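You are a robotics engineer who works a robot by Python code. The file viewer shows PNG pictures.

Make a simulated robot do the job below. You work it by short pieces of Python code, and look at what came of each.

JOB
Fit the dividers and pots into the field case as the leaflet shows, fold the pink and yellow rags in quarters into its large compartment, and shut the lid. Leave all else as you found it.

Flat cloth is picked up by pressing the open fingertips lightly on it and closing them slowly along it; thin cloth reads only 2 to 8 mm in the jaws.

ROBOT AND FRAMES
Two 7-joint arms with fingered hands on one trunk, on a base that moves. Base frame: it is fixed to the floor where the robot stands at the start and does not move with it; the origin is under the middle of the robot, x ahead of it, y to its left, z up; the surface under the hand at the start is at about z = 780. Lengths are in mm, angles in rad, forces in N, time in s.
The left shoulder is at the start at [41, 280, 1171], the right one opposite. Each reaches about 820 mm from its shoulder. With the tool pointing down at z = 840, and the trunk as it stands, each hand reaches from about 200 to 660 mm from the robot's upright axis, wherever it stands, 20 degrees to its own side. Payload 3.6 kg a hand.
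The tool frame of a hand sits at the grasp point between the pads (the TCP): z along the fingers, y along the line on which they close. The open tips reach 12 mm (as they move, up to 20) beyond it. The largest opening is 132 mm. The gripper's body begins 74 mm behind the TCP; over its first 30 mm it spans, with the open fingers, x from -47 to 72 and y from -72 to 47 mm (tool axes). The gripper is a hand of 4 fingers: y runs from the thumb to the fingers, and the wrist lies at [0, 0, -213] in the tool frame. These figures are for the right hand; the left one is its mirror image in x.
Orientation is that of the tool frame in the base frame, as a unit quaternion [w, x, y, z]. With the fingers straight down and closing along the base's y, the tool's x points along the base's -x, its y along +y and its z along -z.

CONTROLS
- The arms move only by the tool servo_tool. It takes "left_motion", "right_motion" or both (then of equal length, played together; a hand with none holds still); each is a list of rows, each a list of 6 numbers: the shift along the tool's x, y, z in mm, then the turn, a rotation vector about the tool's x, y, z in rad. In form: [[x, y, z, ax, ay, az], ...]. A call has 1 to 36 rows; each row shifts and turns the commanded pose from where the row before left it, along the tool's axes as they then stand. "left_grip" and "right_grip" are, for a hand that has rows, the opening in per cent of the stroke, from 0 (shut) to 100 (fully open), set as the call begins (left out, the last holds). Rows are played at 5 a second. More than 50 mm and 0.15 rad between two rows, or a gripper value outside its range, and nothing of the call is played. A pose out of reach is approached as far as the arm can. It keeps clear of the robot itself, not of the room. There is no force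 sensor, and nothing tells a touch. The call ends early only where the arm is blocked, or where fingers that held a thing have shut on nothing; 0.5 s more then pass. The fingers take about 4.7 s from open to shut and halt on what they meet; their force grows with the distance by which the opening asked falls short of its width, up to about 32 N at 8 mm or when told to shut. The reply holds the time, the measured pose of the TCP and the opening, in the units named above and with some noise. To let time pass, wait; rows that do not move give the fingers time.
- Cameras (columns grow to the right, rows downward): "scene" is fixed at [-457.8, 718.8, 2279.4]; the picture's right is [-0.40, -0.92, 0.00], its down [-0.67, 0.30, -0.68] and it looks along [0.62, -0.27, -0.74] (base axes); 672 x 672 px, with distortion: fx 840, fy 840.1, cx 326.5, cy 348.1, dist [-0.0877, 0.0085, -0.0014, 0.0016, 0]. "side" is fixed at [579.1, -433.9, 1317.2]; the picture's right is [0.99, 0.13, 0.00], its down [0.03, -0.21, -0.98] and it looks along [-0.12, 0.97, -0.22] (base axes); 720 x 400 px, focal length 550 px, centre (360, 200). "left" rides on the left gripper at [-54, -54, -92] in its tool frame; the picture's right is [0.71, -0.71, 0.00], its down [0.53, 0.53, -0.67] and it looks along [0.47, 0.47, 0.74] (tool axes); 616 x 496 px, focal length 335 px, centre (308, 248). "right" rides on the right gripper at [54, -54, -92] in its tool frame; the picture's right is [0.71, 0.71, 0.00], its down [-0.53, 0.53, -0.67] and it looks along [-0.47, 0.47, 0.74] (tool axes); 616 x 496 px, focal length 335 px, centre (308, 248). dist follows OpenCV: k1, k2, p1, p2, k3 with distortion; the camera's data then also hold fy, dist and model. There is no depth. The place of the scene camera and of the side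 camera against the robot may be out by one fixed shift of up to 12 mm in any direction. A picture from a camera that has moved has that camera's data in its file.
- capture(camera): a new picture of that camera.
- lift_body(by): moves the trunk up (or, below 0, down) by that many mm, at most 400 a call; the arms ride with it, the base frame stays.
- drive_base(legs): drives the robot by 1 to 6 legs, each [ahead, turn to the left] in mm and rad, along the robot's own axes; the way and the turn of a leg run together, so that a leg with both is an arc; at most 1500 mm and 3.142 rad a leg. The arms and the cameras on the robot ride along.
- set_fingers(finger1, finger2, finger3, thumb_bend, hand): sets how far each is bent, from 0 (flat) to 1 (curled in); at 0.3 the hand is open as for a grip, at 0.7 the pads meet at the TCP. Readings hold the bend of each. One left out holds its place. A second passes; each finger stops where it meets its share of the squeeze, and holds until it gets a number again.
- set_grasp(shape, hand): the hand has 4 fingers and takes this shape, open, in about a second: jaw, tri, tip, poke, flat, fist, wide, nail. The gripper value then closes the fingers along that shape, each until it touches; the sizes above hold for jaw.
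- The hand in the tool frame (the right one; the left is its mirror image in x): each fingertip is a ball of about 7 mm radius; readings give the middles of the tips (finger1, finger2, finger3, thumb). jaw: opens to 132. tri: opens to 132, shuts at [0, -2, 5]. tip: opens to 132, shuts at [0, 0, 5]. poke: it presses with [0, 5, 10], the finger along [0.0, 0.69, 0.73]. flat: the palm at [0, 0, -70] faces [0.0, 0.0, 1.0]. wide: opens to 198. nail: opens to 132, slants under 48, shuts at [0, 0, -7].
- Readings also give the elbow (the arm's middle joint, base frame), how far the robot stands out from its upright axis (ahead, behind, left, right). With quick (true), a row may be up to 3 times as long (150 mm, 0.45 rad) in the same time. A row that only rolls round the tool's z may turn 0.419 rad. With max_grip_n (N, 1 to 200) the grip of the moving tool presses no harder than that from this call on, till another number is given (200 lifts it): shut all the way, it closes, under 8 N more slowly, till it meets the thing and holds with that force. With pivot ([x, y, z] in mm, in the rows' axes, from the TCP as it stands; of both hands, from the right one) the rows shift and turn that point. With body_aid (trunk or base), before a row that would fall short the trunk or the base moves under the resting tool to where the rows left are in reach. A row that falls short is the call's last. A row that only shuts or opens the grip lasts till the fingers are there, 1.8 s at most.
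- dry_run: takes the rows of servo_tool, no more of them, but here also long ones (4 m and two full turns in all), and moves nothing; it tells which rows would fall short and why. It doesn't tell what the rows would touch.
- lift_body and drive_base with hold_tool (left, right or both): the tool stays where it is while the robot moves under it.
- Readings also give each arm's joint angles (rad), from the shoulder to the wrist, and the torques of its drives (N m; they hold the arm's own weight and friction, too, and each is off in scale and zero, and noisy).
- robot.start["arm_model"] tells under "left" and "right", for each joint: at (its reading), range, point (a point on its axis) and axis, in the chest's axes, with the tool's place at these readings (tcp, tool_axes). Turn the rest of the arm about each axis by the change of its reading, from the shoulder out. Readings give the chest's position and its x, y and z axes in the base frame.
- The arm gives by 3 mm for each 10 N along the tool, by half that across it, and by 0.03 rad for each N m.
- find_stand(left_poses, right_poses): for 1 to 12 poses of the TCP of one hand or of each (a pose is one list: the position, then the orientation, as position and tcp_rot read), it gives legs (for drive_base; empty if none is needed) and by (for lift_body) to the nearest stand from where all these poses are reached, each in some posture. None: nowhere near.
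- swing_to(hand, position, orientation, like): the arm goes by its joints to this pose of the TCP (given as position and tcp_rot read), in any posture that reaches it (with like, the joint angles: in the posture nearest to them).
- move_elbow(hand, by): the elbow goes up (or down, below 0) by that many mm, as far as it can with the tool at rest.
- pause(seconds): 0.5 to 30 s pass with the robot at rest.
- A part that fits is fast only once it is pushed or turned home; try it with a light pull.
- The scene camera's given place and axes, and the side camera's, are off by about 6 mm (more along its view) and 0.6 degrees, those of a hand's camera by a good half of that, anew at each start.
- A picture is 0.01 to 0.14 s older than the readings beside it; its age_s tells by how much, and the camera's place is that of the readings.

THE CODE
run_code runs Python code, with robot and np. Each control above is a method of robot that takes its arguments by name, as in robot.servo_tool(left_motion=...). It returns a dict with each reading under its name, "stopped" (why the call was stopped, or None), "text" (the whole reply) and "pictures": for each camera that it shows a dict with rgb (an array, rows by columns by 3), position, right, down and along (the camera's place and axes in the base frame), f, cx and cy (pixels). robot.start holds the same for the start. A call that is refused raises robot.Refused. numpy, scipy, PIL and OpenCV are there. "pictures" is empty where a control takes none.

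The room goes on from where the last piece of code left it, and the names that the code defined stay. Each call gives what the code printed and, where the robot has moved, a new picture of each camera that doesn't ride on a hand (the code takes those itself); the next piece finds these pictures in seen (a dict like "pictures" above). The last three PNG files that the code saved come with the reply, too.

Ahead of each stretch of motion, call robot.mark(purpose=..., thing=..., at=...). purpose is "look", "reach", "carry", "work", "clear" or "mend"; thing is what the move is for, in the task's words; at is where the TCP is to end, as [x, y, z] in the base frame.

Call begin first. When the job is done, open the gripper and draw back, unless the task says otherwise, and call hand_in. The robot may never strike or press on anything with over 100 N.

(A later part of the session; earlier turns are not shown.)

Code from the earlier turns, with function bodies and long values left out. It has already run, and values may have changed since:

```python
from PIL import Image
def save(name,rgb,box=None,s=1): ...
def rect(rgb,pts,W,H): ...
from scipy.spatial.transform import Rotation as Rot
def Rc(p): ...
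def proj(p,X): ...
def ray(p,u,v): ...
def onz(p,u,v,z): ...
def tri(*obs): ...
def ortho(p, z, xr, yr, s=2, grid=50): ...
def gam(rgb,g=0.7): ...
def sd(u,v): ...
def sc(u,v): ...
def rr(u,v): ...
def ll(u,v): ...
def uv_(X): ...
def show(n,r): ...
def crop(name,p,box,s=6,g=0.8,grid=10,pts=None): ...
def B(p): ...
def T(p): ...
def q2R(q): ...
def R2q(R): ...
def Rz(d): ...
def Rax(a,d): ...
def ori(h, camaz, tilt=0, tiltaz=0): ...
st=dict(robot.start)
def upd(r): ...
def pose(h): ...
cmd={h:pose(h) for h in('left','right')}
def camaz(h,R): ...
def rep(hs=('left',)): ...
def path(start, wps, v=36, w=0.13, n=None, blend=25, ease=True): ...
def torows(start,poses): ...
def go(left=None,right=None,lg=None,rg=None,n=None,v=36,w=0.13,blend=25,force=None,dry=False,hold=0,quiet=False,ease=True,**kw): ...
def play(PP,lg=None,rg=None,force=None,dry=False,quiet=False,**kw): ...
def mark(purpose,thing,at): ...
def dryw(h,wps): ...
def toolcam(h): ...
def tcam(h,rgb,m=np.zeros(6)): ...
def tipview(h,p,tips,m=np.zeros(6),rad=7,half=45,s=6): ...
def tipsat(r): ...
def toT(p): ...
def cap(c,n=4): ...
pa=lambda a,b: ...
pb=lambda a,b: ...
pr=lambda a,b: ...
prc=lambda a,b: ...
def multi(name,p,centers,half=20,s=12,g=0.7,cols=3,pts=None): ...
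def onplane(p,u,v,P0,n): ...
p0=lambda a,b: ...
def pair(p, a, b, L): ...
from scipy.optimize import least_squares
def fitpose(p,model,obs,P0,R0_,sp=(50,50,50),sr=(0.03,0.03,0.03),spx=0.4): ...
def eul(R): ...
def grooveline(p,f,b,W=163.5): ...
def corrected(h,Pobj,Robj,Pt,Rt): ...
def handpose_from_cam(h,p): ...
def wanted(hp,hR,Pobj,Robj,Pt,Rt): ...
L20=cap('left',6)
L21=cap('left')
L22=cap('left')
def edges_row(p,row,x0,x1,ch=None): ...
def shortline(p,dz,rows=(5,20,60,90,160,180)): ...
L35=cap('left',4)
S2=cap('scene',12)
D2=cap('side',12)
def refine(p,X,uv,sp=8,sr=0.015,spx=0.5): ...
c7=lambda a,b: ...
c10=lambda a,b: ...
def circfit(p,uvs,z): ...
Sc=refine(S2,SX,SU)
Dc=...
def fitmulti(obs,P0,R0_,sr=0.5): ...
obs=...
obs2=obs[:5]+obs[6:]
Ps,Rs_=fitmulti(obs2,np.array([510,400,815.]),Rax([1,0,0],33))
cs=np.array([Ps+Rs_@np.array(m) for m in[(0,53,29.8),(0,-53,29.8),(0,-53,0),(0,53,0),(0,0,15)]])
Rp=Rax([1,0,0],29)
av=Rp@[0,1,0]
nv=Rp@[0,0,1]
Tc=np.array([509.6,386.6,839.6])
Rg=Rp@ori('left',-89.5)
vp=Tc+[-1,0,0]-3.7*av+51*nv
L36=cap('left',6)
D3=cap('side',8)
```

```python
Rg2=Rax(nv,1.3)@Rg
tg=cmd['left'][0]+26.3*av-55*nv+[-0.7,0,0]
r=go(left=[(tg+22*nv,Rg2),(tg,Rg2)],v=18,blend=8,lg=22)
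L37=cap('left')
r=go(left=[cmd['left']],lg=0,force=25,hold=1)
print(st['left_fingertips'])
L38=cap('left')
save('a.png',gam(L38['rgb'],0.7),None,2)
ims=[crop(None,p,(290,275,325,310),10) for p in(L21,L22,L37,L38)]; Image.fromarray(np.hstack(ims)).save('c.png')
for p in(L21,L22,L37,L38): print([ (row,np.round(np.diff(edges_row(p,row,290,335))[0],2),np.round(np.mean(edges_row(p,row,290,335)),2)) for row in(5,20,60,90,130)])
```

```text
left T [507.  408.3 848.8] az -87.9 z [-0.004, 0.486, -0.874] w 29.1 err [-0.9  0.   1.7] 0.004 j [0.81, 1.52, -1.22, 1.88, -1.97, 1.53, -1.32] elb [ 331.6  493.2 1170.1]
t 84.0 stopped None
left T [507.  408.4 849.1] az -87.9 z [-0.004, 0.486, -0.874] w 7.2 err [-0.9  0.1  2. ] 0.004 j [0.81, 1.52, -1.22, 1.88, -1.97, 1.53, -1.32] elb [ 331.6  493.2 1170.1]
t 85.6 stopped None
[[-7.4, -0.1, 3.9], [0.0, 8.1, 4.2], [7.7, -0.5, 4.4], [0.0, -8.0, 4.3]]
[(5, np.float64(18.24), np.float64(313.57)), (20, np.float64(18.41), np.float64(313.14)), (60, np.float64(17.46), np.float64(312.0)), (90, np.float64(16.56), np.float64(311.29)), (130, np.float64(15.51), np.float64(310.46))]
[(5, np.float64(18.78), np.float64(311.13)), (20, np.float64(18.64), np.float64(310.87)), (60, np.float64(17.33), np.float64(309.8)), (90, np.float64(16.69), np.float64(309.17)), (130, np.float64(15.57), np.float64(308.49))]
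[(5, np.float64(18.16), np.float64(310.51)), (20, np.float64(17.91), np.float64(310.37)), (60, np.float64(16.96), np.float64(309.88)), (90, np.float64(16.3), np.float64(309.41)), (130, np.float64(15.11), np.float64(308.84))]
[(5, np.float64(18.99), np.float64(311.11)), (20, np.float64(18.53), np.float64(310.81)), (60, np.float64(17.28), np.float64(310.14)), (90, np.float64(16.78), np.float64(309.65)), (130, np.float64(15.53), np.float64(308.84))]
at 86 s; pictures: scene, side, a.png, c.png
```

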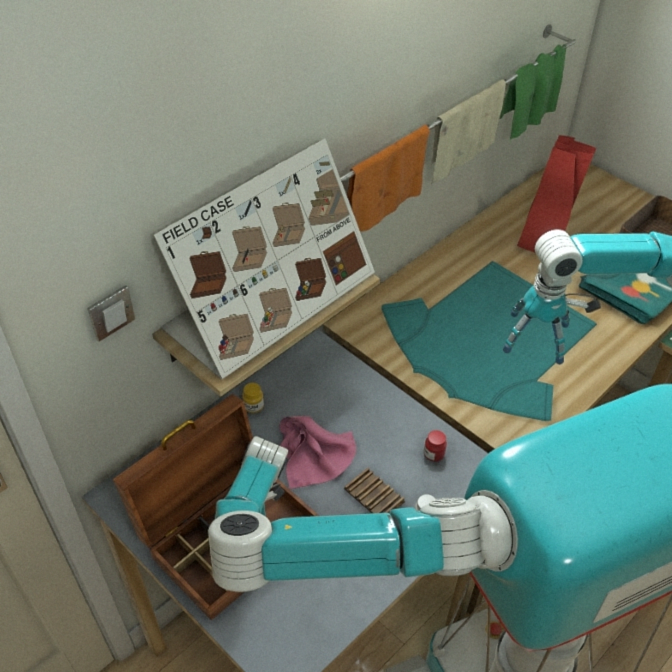

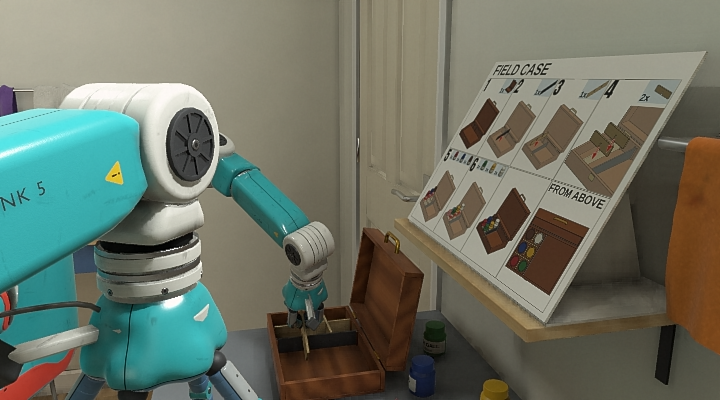

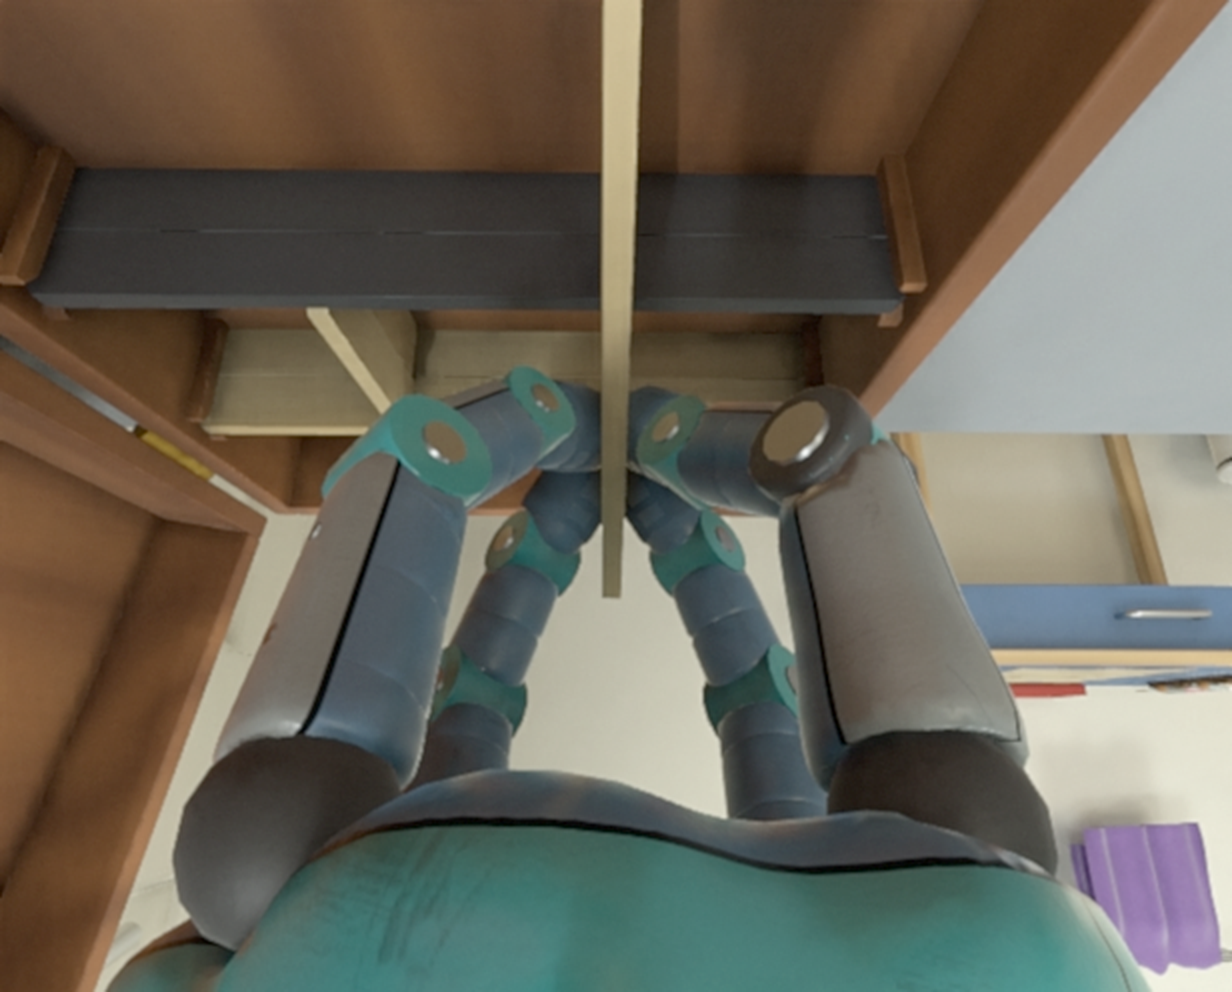

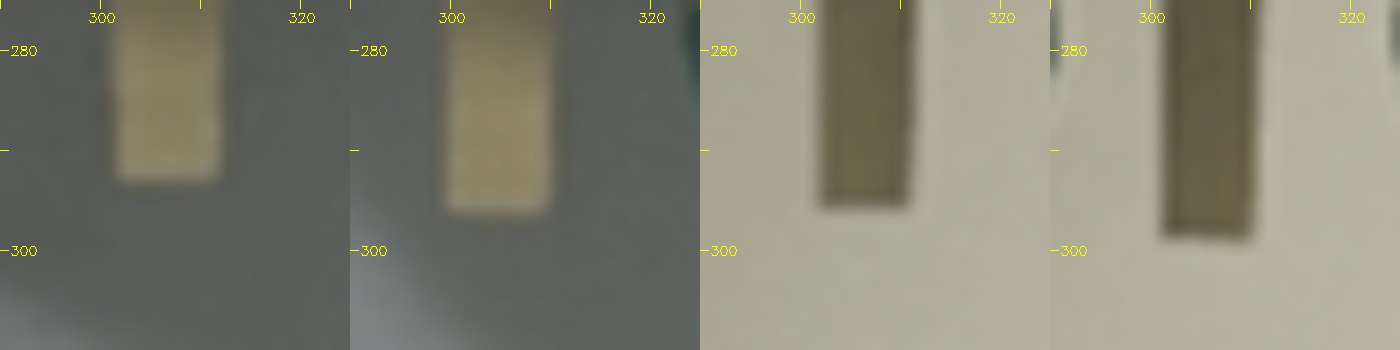

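```python
def incam(p,X):
    hp,hR=handpose_from_cam('left',p); M=hR@ori('left',-90).T
    return M.T@(X-p['position'])
X,_=tri((L20,302,252),(L21,306.7,293)); print(incam(L21,X),incam(L21,L20['position']),incam(L21,onz(L20,301,44,812.4)))
X,_=tri((L36,308.3,252.7),(L37,306.5,295.8)); print(incam(L37,X),incam(L37,L36['position']))
d=ray(L36,305.7,44.5); X=L36['position']+d*np.linalg.norm(onz(L20,301,44,812.4)-L20['position']); print(incam(L37,X),X, X-26.6*nv)
print(Rot.from_matrix(Rc(L20)@Rc(L21).T).as_rotvec(degrees=True).round(2).tolist(),Rot.from_matrix(Rc(L36)@Rc(L37).T).as_rotvec(degrees=True).round(2).tolist())
Rb=ori('left',-87.3)
tg2=np.array([506.6,479.3,853])
p0_=cmd['left'][0].copy()
r=go(left=[(p0_+14*nv,Rg2),((506.5,430,890),Rax([1,0,0],12)@Rb),((506.6,476,872),Rb),(tg2,Rb)],v=22,w=0.09,blend=10)
L39=cap('left',6); D3=cap('side',10); S3=cap('scene',8)
multi('b.png',L39,[(308,130),(175,130),(440,130),(305,290),(45,130)],half=20,s=12,g=0.9,cols=3)
crop('a.png',D3,(275,275,345,355),12,0.9,pts=proj(Dc,np.array([[507.9,405,z] for z in (828,856)]+[[505.6,510,856]])))
k,yw=shortline(L39,88.4); print('yaw',yw,'u at 458.3',np.polyval(k,458.3),L39['position'])
```

```text
[  0.8 108.8 -92.2] [ -1.4 -26.8  54.8] [  1.1   0.9 -91.7]
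[  0.9 108.2 -90.1] [ -1.3 -26.1  54.9]
[  0.1   1.7 -91.6] [510.2 342.2 812.9] [510.2 355.1 789.7]
[-0.07, -0.34, 0.44] [-0.08, 0.76, -0.86]
left T [506.  479.5 854.9] az -87.4 z [-0.003, 0.002, -1.0] w 7.2 err [-0.6  0.2  1.9] 0.004 j [0.62, 1.82, -1.19, 1.66, -1.32, 0.96, -2.0] elb [ 269.5  526.8 1229.1]
t 87.8 stopped None
tile origin 288 110
tile origin 155 110
tile origin 420 110
tile origin 285 270
tile origin 25 110
res [0.01, -0.01, -0.02, 0.04, -0.0, -0.01]
yaw 1.0086583540670335 u at 458.3 507.34101673100696 [510.5 402.4 947. ]
at 88 s; pictures: scene, side, b.png, a.png
```

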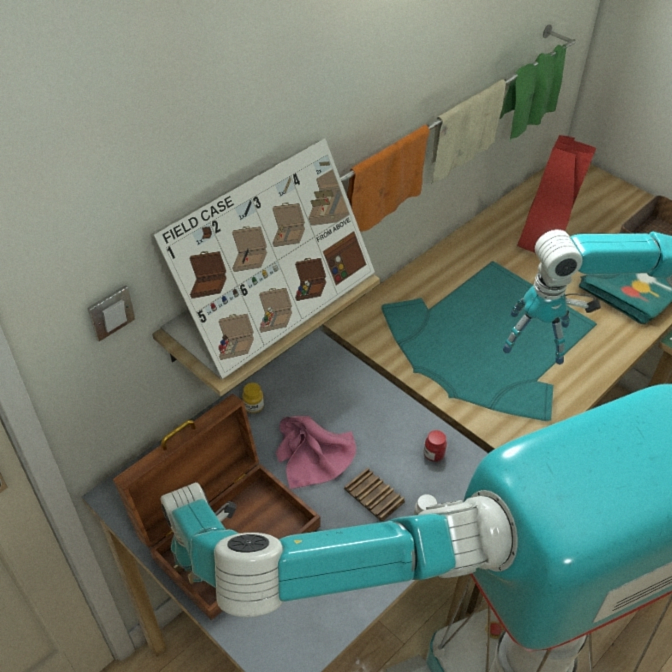

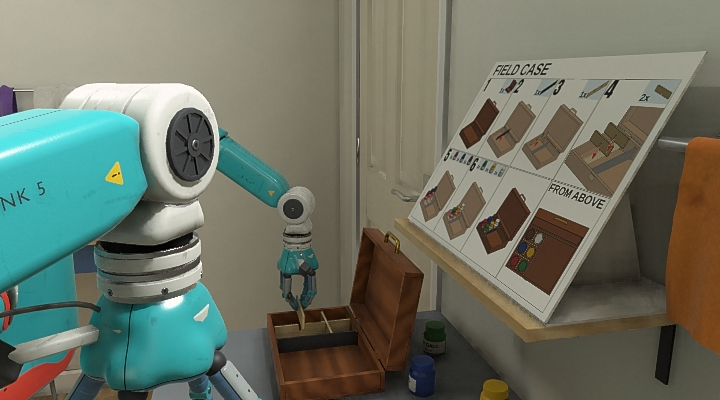

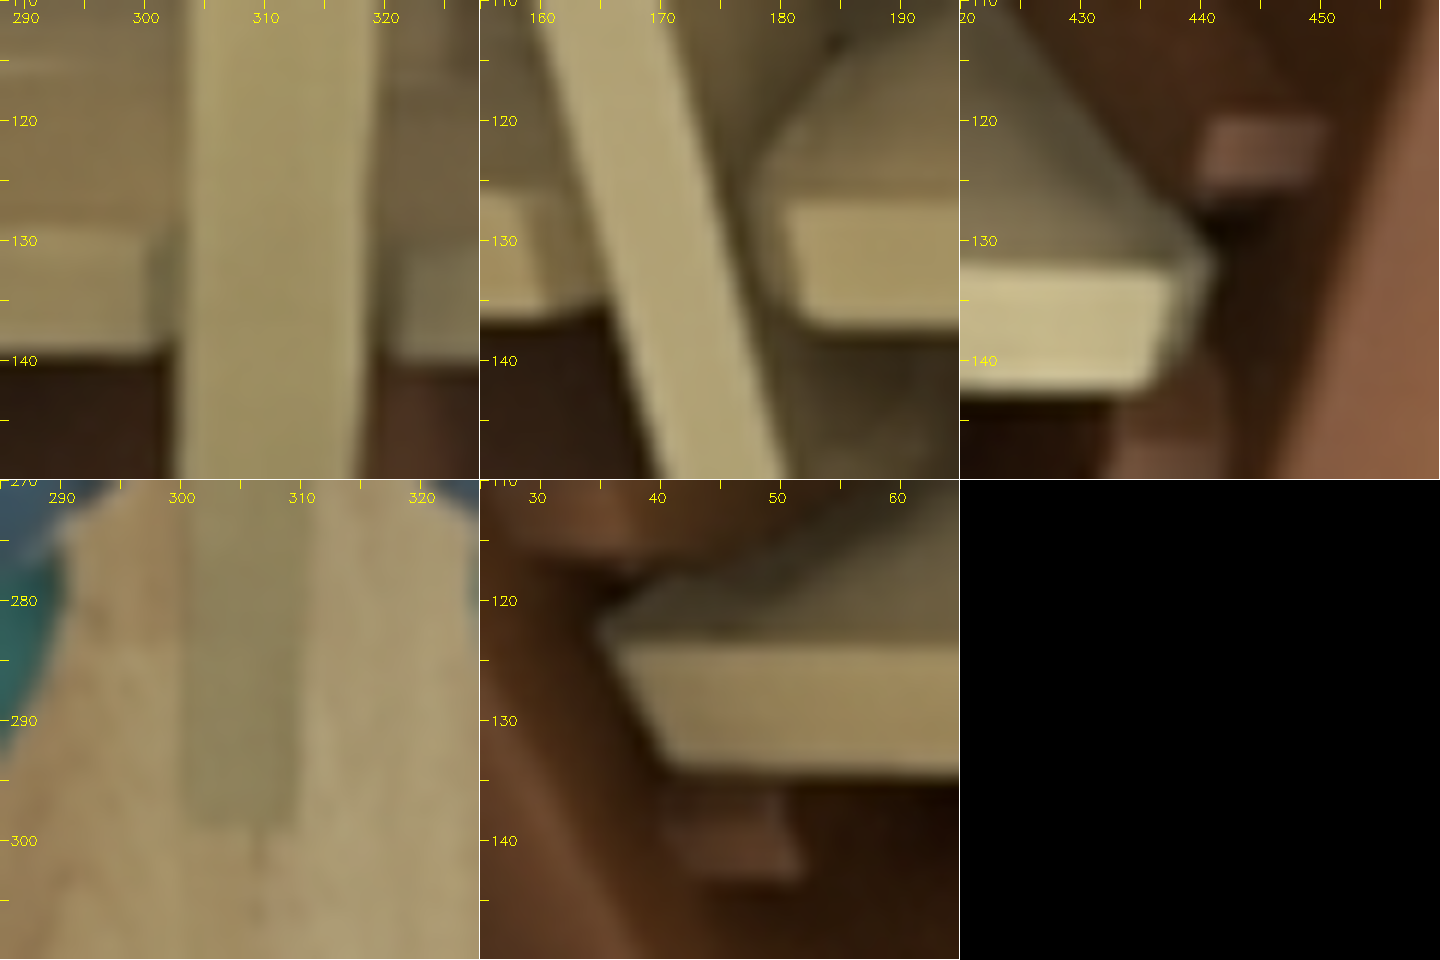

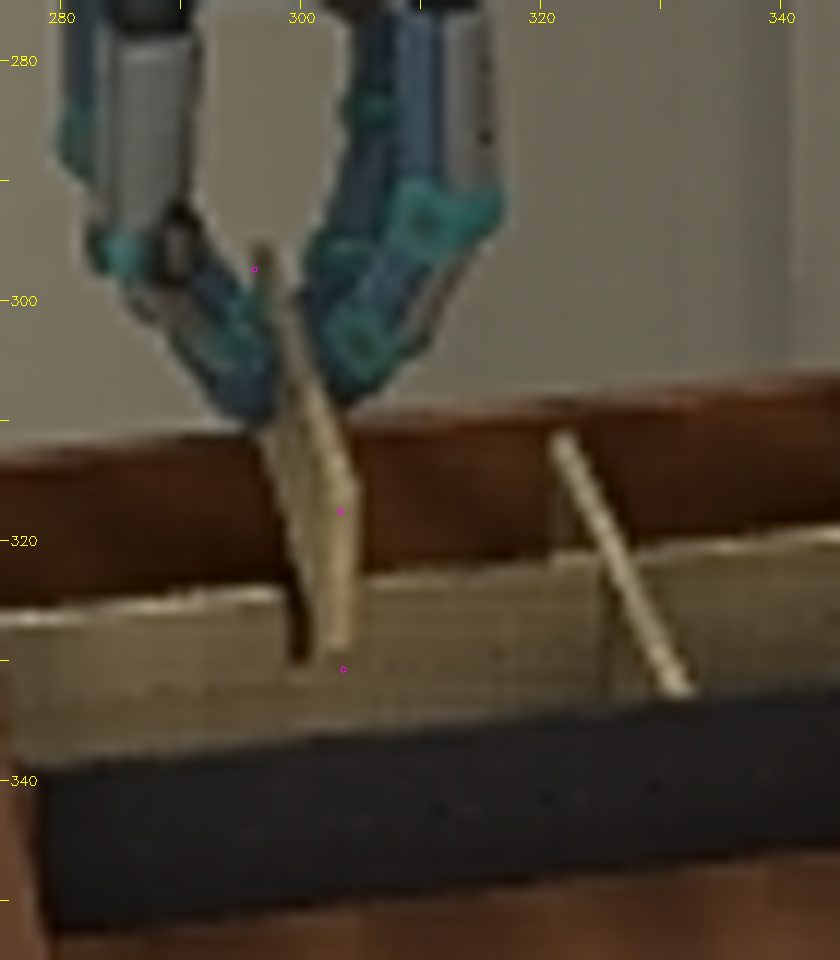

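```python
a=D3['rgb'].astype(float).mean(2); xs=[]
for row in range(315,329):
    g=np.diff(a[row,301:309]); i=np.argmin(g); lo=max(i-1,0); w=np.clip(-g[lo:i+2],0,None); xs.append((row,302+np.sum(w*np.arange(lo,lo+len(w)))/w.sum()))
xs=np.array(xs); print(np.round(xs,2).tolist(),np.polyfit(xs[1:,0],xs[1:,1],1)[0])
a,b=pair(L39,(34.7,122),(441.3,131),161); zt=(a[2]+b[2])/2+1.6; print(a,b,zt)
A,Bq=onz(L39,50,129,zt),onz(L39,430,137.4,zt); ylong=np.degrees(np.arctan2(A[1]-Bq[1],A[0]-Bq[0])); print('long yaw',ylong)
N=onz(L39,310.8,134.7,zt); print('notch',N)
C=np.array([np.polyval(k,L39['position'][1]+55.1),L39['position'][1]+55.1,L39['position'][2]-88.4]); print(C)
```

```text
[[315.0, 304.72], [316.0, 304.72], [317.0, 304.79], [318.0, 304.75], [319.0, 304.68], [320.0, 304.61], [321.0, 304.6], [322.0, 304.49], [323.0, 304.27], [324.0, 304.49], [325.0, 304.3], [326.0, 304.29], [327.0, 304.29], [328.0, 304.2]] -0.050363605871461076
[615.8 459.  814.7] [454.8 454.4 817.6] 817.7529563760565
long yaw 1.183891487166118
notch [506.4 458.1 817.8]
[507.4 457.5 858.6]
at 88 s; pictures: none, as the robot has not moved
```

```python
dR=Rz(ylong-yw)@Rax([0,1,0],-3.8)@Rax([1,0,0],-0.3); tgt=np.array([N[0]+0.3,N[1]-1.0,C[2]])
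p1=tgt+dR@(cmd['left'][0]-C); Rb=dR@cmd['left'][1]; print(p1)
r=go(left=[(p1+[0,0,-3.5],Rb)],n=2,quiet=True)
r=go(left=[(p1+[0,0,-9.4],Rb),(p1+[0,0.6,-10.4],Rb),(p1+[0,0.6,-19],Rb)],v=4,blend=0)
L40=cap('left',4)
multi('b.png',L40,[(308,150),(305,290)],half=30,s=10,g=0.9,cols=2)
print([ (row,np.round(np.diff(edges_row(L40,row,290,335))[0],2)) for row in(5,20,60,90)],L40['position'],st['left_joint torques'])
```

```text
[506.2 478.9 852.8]
left T [505.5 479.3 835.5] az -87.1 z [0.065, -0.009, -0.998] w 7.2 err [-0.7 -0.2  1.7] 0.004 j [0.57, 1.82, -1.22, 1.69, -1.36, 0.82, -1.96] elb [ 266.5  527.7 1226.8]
t 90.1 stopped None
tile origin 278 120
tile origin 275 260
[(5, np.float64(19.23)), (20, np.float64(18.83)), (60, np.float64(17.62)), (90, np.float64(16.69))] [504.3 403.1 928.4] [4.61, 11.92, 3.57, -1.12, -0.02, -0.07, 0.08]
at 90 s; pictures: scene, side, b.png
```

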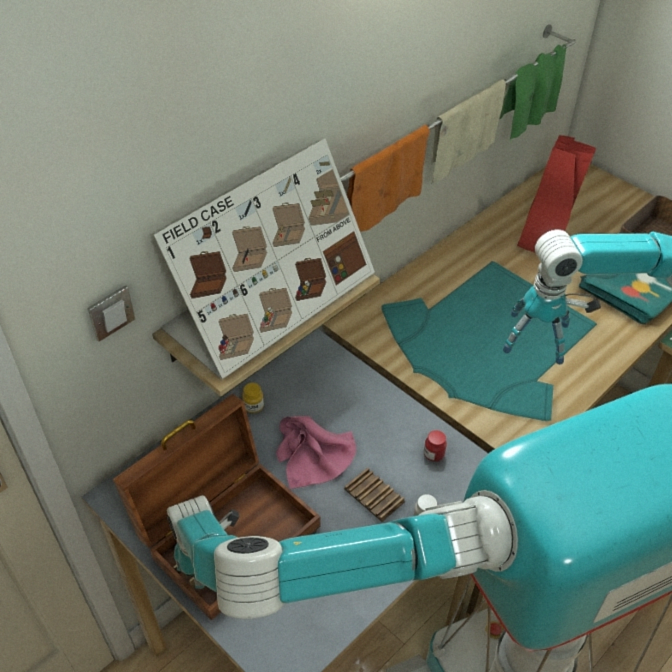

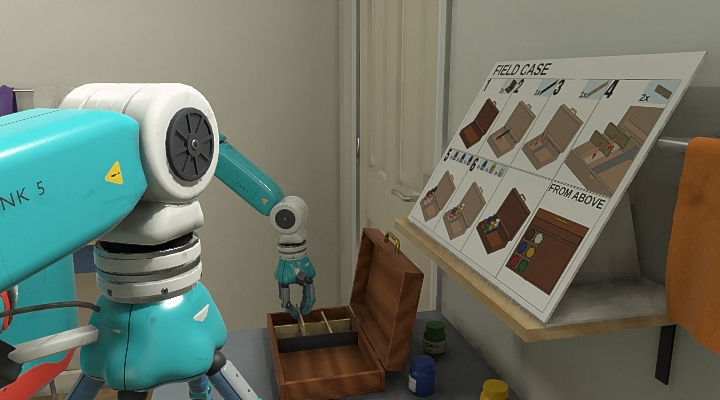

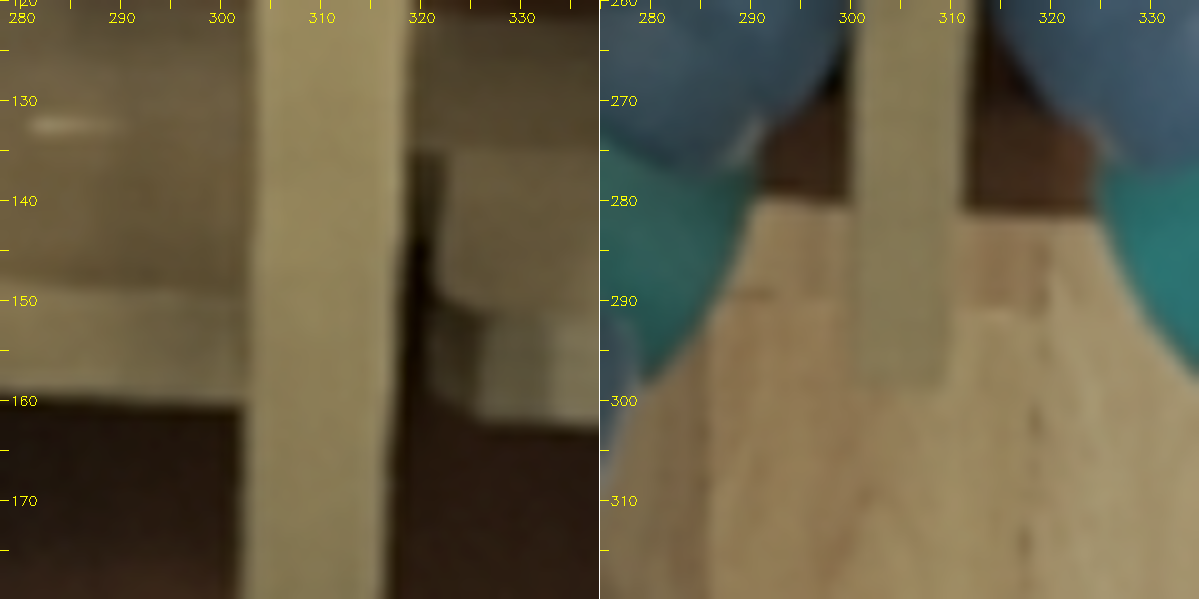

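```python
r=go(left=[(cmd['left'][0]+[0,0,-14],Rb)],v=5,blend=0)
e=pose('left')[0]-cmd['left'][0]
if e[2]<3.8:
    r=go(left=[(cmd['left'][0]+[0,0,-11.5],Rb)],v=5,blend=0)
    L41=cap('left',4)
    print(st['left_joint torques'])
    mark('clear','second short divider',(505,481,890))
    p_=cmd['left'][0].copy()
    r=play({'left':[(p_+[0,0,2],Rb),(p_+[0,0.5,3.5],Rb),(p_+[0,1.5,5],Rb),(p_+[0,1.5,7],Rb)]},lg=19)
L42=cap('left',4)
multi('b.png',L41,[(308,175),(305,295)],half=30,s=10,g=0.9,cols=2)
save('a.png',gam(L42['rgb'],0.7),None,2)
```

```text
left T [504.9 479.  821.4] az -87.2 z [0.065, -0.009, -0.998] w 7.2 err [-1.4 -0.5  1.6] 0.004 j [0.56, 1.78, -1.22, 1.67, -1.38, 0.8, -1.96] elb [ 270.6  527.5 1218.1]
t 91.4 stopped None
left T [505.2 479.7 811.8] az -87.2 z [0.067, -0.005, -0.998] w 7.0 err [-1.   0.2  3.5] 0.001 j [0.55, 1.76, -1.23, 1.65, -1.39, 0.78, -1.95] elb [ 272.7  527.6 1211.9]
t 92.7 stopped None
[4.99, 10.94, 3.15, -0.19, 0.11, -0.17, 0.06]
left T [504.8 480.1 817.8] az -87.1 z [0.068, -0.008, -0.998] w 25.8 err [-1.5 -0.9  2.5] 0.004 j [0.55, 1.78, -1.22, 1.66, -1.38, 0.79, -1.96] elb [ 271.   528.2 1216.1]
t 94.0 stopped None
tile origin 278 145
tile origin 275 265
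at 94 s; pictures: scene, side, b.png, a.png
```

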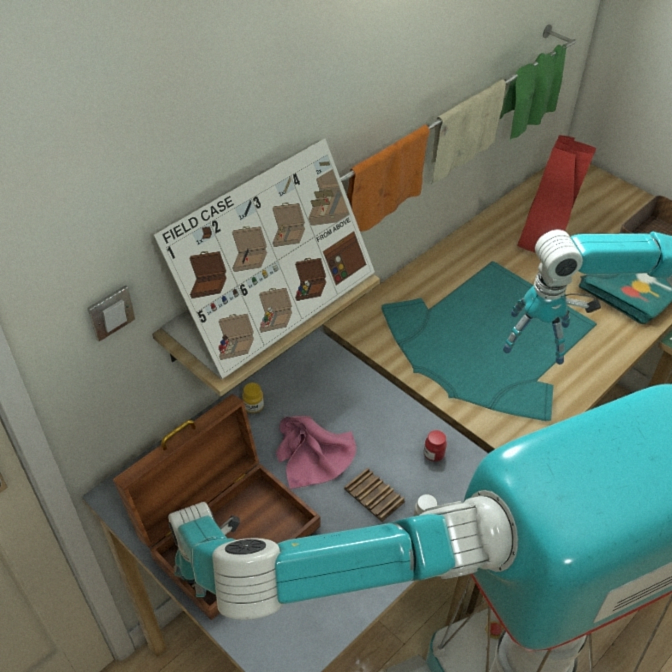

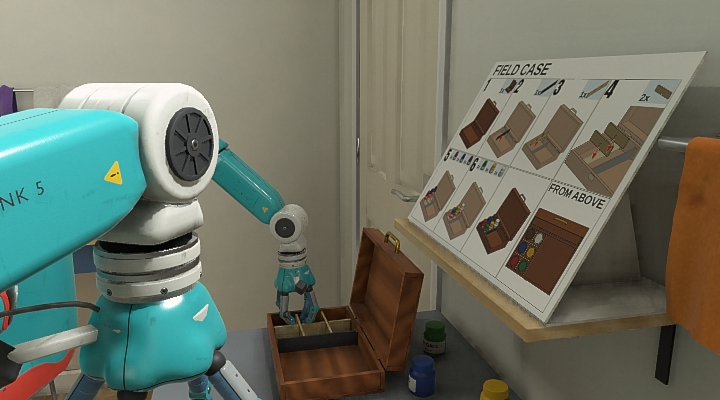

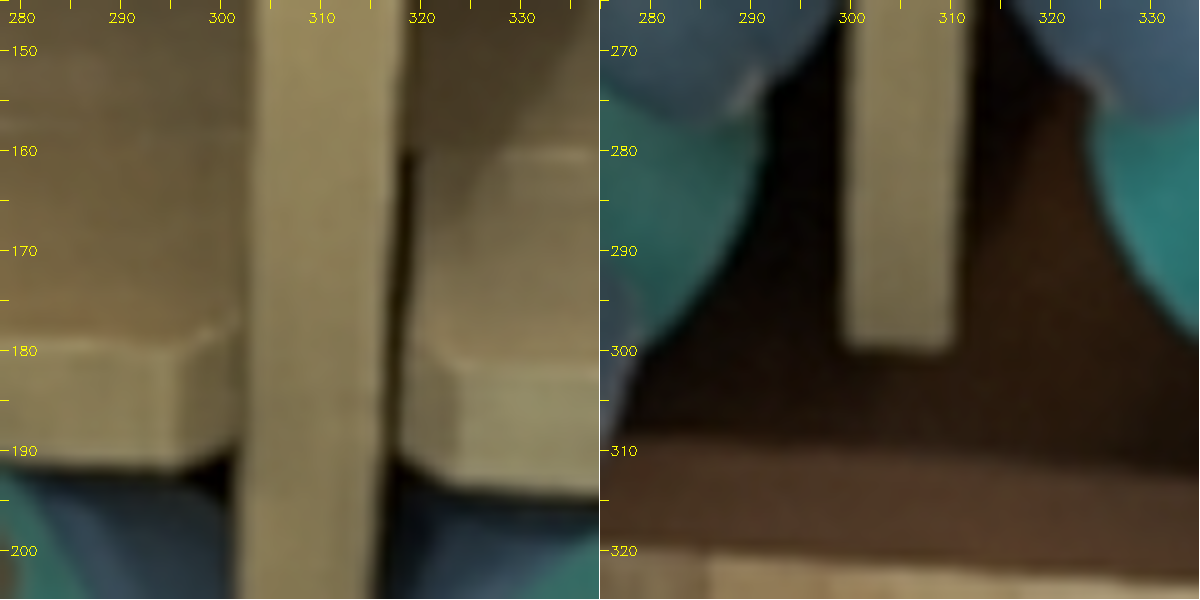

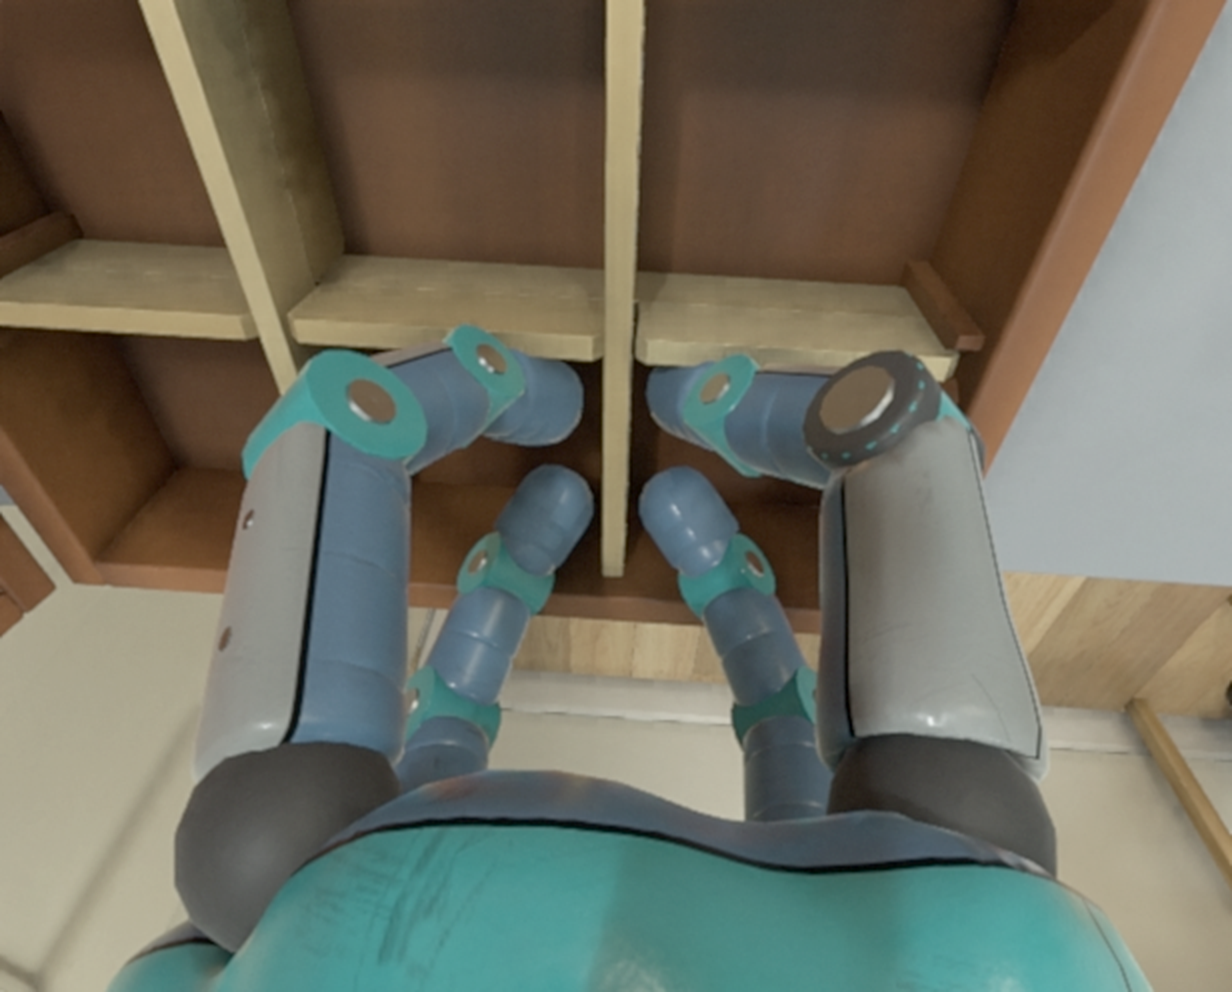

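```python
Rs=ori('left',-88.8)
r=go(left=[((505,480,850),Rb),((515,450,905),Rs)],v=30,blend=15)
L34=cap('left',4)
save('a.png',gam(L34['rgb'],0.7),None,2)
mark('reach','red pot',(410,-79,833))
r=go(left=[((420,-50,895),Rs),((410.5,-79.5,865),Rs)],v=44,lg=42)
L43=cap('left',4)
save('b.png',gam(L43['rgb'],0.8),None,2)
```

```text
left T [507.9 466.9 875.1] az -87.5 z [0.035, -0.0, -0.999] w 24.9 err [ -7.1  16.9 -29.9] 0.042 j [0.61, 1.86, -1.15, 1.73, -1.34, 0.95, -1.95] elb [ 261.   526.6 1242. ]
t 95.0 stopped stopped in row 4 (left hand): the held thing left the tool; the commanded pose is now the measured one
time_s: 95.0
left_position: [317.6, 612.5, 875.1]
left_tcp_rot: [0.015, 0.195, 0.981, 0.009]
left_gripper_width: 24.9
left_shape: jaw
left_bend: [0.62, 0.62, 0.62, 0.62]
left_fingertips: [[-19.1, -0.5, 6.0], [-1.0, 19.7, 5.1], [18.1, -0.3, 4.4], [-0.2, -19.5, 4.3]]
left_joint angles: [0.614, 1.864, -1.152, 1.73, -1.337, 0.953, -1.946]
left_joint torques: [5.09, 11.51, 4.02, -0.89, -0.05, 0.02, 0.06]
left_elbow: [65.2, 584.1, 1242.0]
right_position: [410.8, -137.4, 1072.5]
right_tcp_rot: [0.003, -0.041, 0.999, -0.001]
right_gripper_width: 131.9
right_shape: jaw
right_bend: [0.3, 0.3, 0.3, 0.3]
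right_fingertips: [[71.5, -0.6, 5.2], [0.0, 71.6, 4.8], [-71.9, 0.1, 4.6], [0.7, -73.0, 4.6]]
right_joint angles: [1.585, 0.86, -1.089, 1.874, 1.775, -1.731, -0.283]
right_joint torques: [9.46, 2.61, 4.62, -0.73, 0.09, -0.02, 0.13]
right_elbow: [325.0, -408.7, 1234.9]
left joints allow a turn about the tool's z of: [1.047, -4.887]
trunk travel left (down, up): [-440.0, 236.0]
robot x, y, heading: [2.0, -2.5, -0.003]
stands out: [490.0, 250.0, 670.0, 470.0]
chest position: [6.0, 0.1, 1162.5]
chest axes: [[0.9997, 0.0, -0.0248], [0.0, 1.0, 0.0001], [0.0248, -0.0001, 0.9997]]
stopped in row 4 (left hand): the held thing left the tool; the commanded pose is now the measured one
left T [410.3 -79.5 865.4] az -88.7 z [0.004, 0.002, -1.0] w 54.9 err [-0.2 -0.   0.4] 0.005 j [1.22, 0.51, -1.22, 1.72, -1.87, 1.58, -0.58] elb [ 434.4  208.  1085.1]
t 98.3 stopped None
at 98 s; pictures: scene, side, a.png, b.png
```

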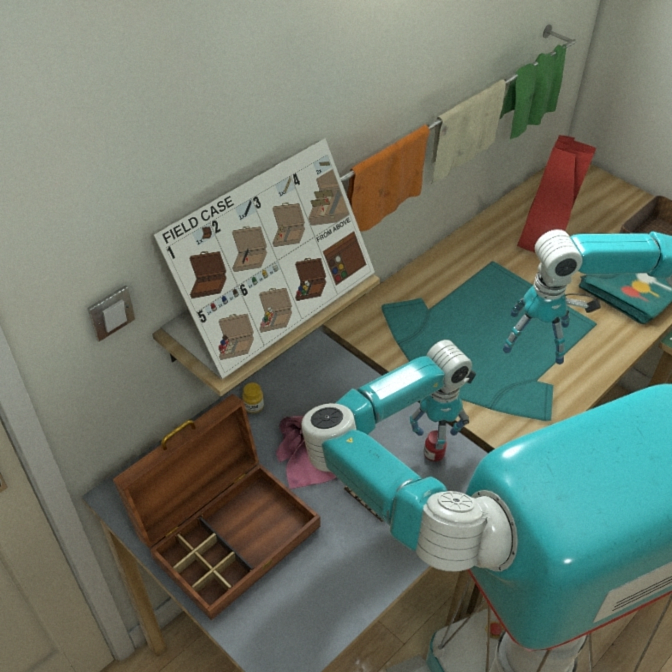

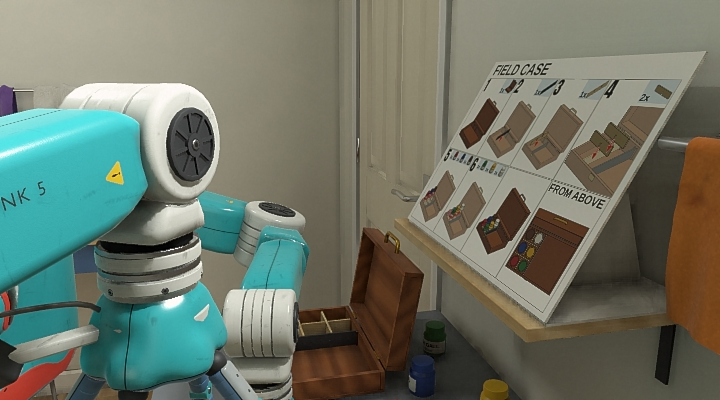

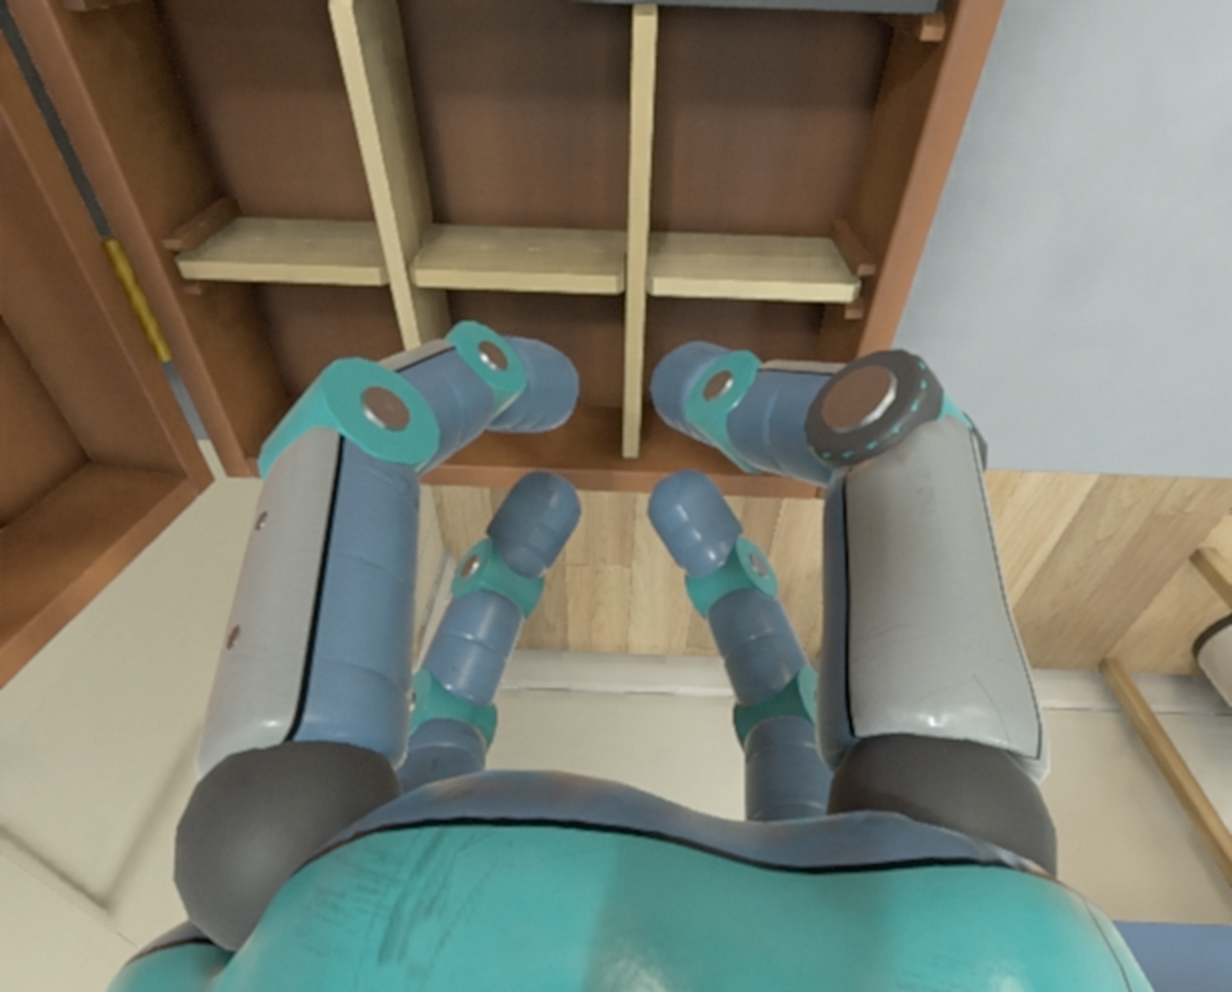

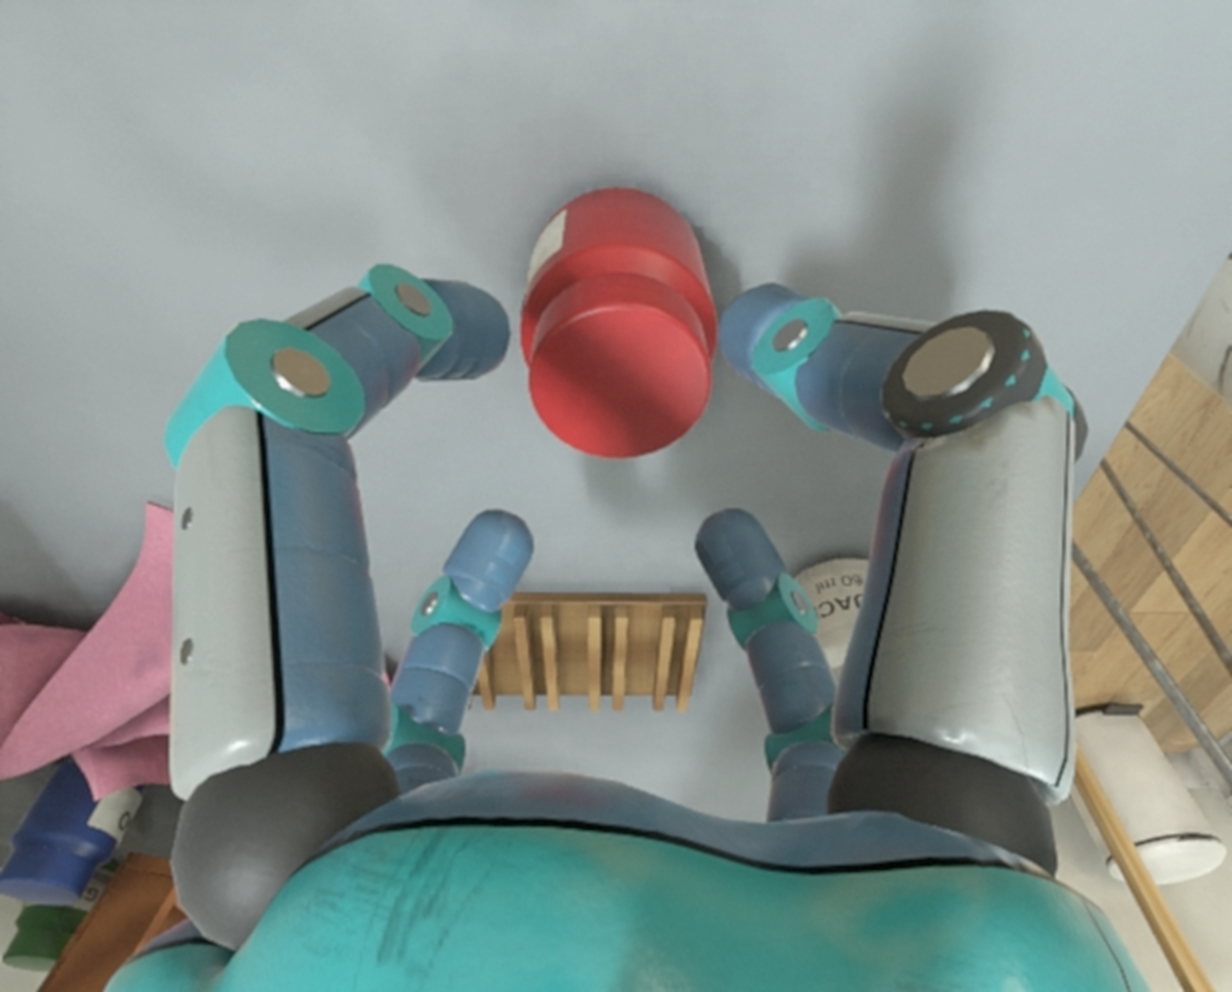

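```python
play0=play
def play(PP,*a,**k):
    r=play0(PP,*a,**k)
    if r.get('stopped'): raise RuntimeError('stopped: '+str(r['stopped']))
    return r
def circ(c,r,z,n=72):
    a=np.linspace(0,2*np.pi,n,endpoint=False); return np.c_[c[0]+r*np.cos(a),c[1]+r*np.sin(a),np.full(n,z)]
def ext(p,c,r,z):
    q=proj(p,circ(c,r,z,360)); return np.array([q[:,0].min(),q[:,0].max(),q[:,1].min(),q[:,1].max()])
def f(x):
    c=x[:2];zt,rc,rb,zs=x[2:6]
    e1=ext(L43,c,rc,zt)-[264.5,355.5,152.5,228.5]; e2=ext(L35,c+x[6:8],rc,zt)-[290,368.7,104.5,179.5]
    return np.r_[e1,e2,ext(L43,c,rb,780)[2]-93.5,ext(L35,c+x[6:8],rb,780)[2]-62.3,ext(L43,c,rb,zs)[:2]-[260.5,359],ext(L35,c+x[6:8],rb,zs)[:2]-[283,371],x[6:8]/1.5]
s=least_squares(f,[410,-77,834,19,23,815,0,0]); print(s.x,s.fun)
x=s.x
crop('a.png',L43,(240,80,380,240),8,0.8,pts=np.vstack([proj(L43,circ(x[:2],r_,z_,36)) for r_,z_ in[(x[3],x[2]),(x[4],780),(x[4],x[5]),(x[3],x[2]-13)]]))
```

```text
[410.3 -78.1 835.5  19.1  23.4 812.8   0.3   0.3] [ 0.5 -0.8 -0.4  0.2 -0.4  0.1 -0.   0.3  0.2 -0.3  0.1  0.1  0.2  0.1  0.2  0.2]
at 98 s; pictures: a.png
```

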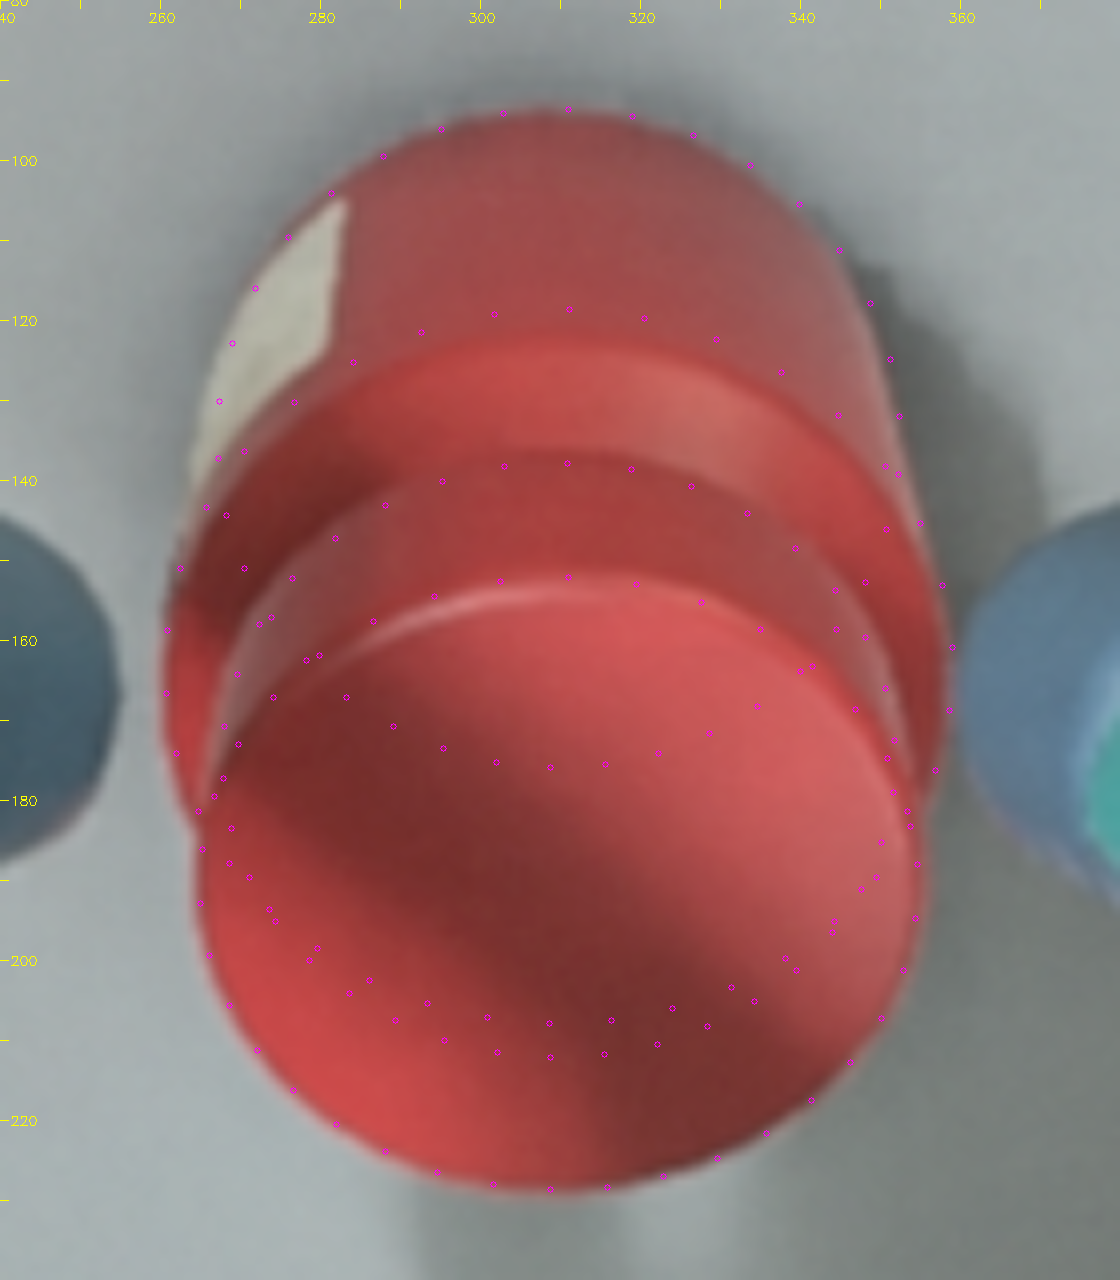

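```python
def gripcentre(p,h='left'):
    hp,hR=handpose_from_cam(h,p); return hp+hR@np.array([2.1,1.6,0])
g=gripcentre(L43); print(g)
tg=cmd['left'][0]+np.r_[x[:2]-g[:2],0]; tg[2]=833.5
r=go(left=[(tg,Rs)],v=20)
r=go(left=[cmd['left']],lg=0,force=18,hold=1)
print(st['left_fingertips'])
L44=cap('left'); save('a.png',gam(L44['rgb'],0.8),None,2)
cells=dict(red=(479.0,485.0),blue=(534.2,486.2),brown=(589.3,487.4),green=(480.2,429.6),yellow=(535.3,430.8),white=(590.4,432.0))
mark('carry','red pot',(479,482.5,840))
c=np.array(cells['red'])+[0.7,-2.7]
r=go(left=[((tg[0],tg[1],895),Rs),((c[0]-8,c[1]-30,905),Rs),((c[0],c[1],880),Rs)],v=36)
L45=cap('left'); save('b.png',gam(L45['rgb'],0.7),None,2)
```

```text
[410.6 -77.9 865.3]
left T [409.8 -79.7 834. ] az -88.8 z [0.003, 0.001, -1.0] w 54.9 err [-0.4  0.   0.5] 0.003 j [1.17, 0.49, -1.26, 1.69, -1.92, 1.53, -0.6] elb [ 428.9  207.8 1069.9]
t 99.3 stopped None
left T [409.7 -79.4 834.3] az -88.7 z [0.004, 0.002, -1.0] w 31.2 err [-0.4  0.2  0.8] 0.005 j [1.18, 0.49, -1.26, 1.69, -1.92, 1.53, -0.59] elb [ 429.3  208.8 1069.9]
t 100.9 stopped None
[[-22.2, -0.6, 6.0], [0.1, 21.5, 4.5], [22.4, -0.2, 4.6], [0.1, -23.0, 4.4]]
left T [479.4 482.5 880.1] az -89.0 z [0.003, -0.002, -1.0] w 31.5 err [-0.3  0.2  0.1] 0.005 j [0.54, 1.94, -1.14, 1.78, -1.27, 0.92, -2.03] elb [ 245.4  527.9 1261.1]
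t 105.2 stopped None
at 105 s; pictures: scene, side, a.png, b.png
```

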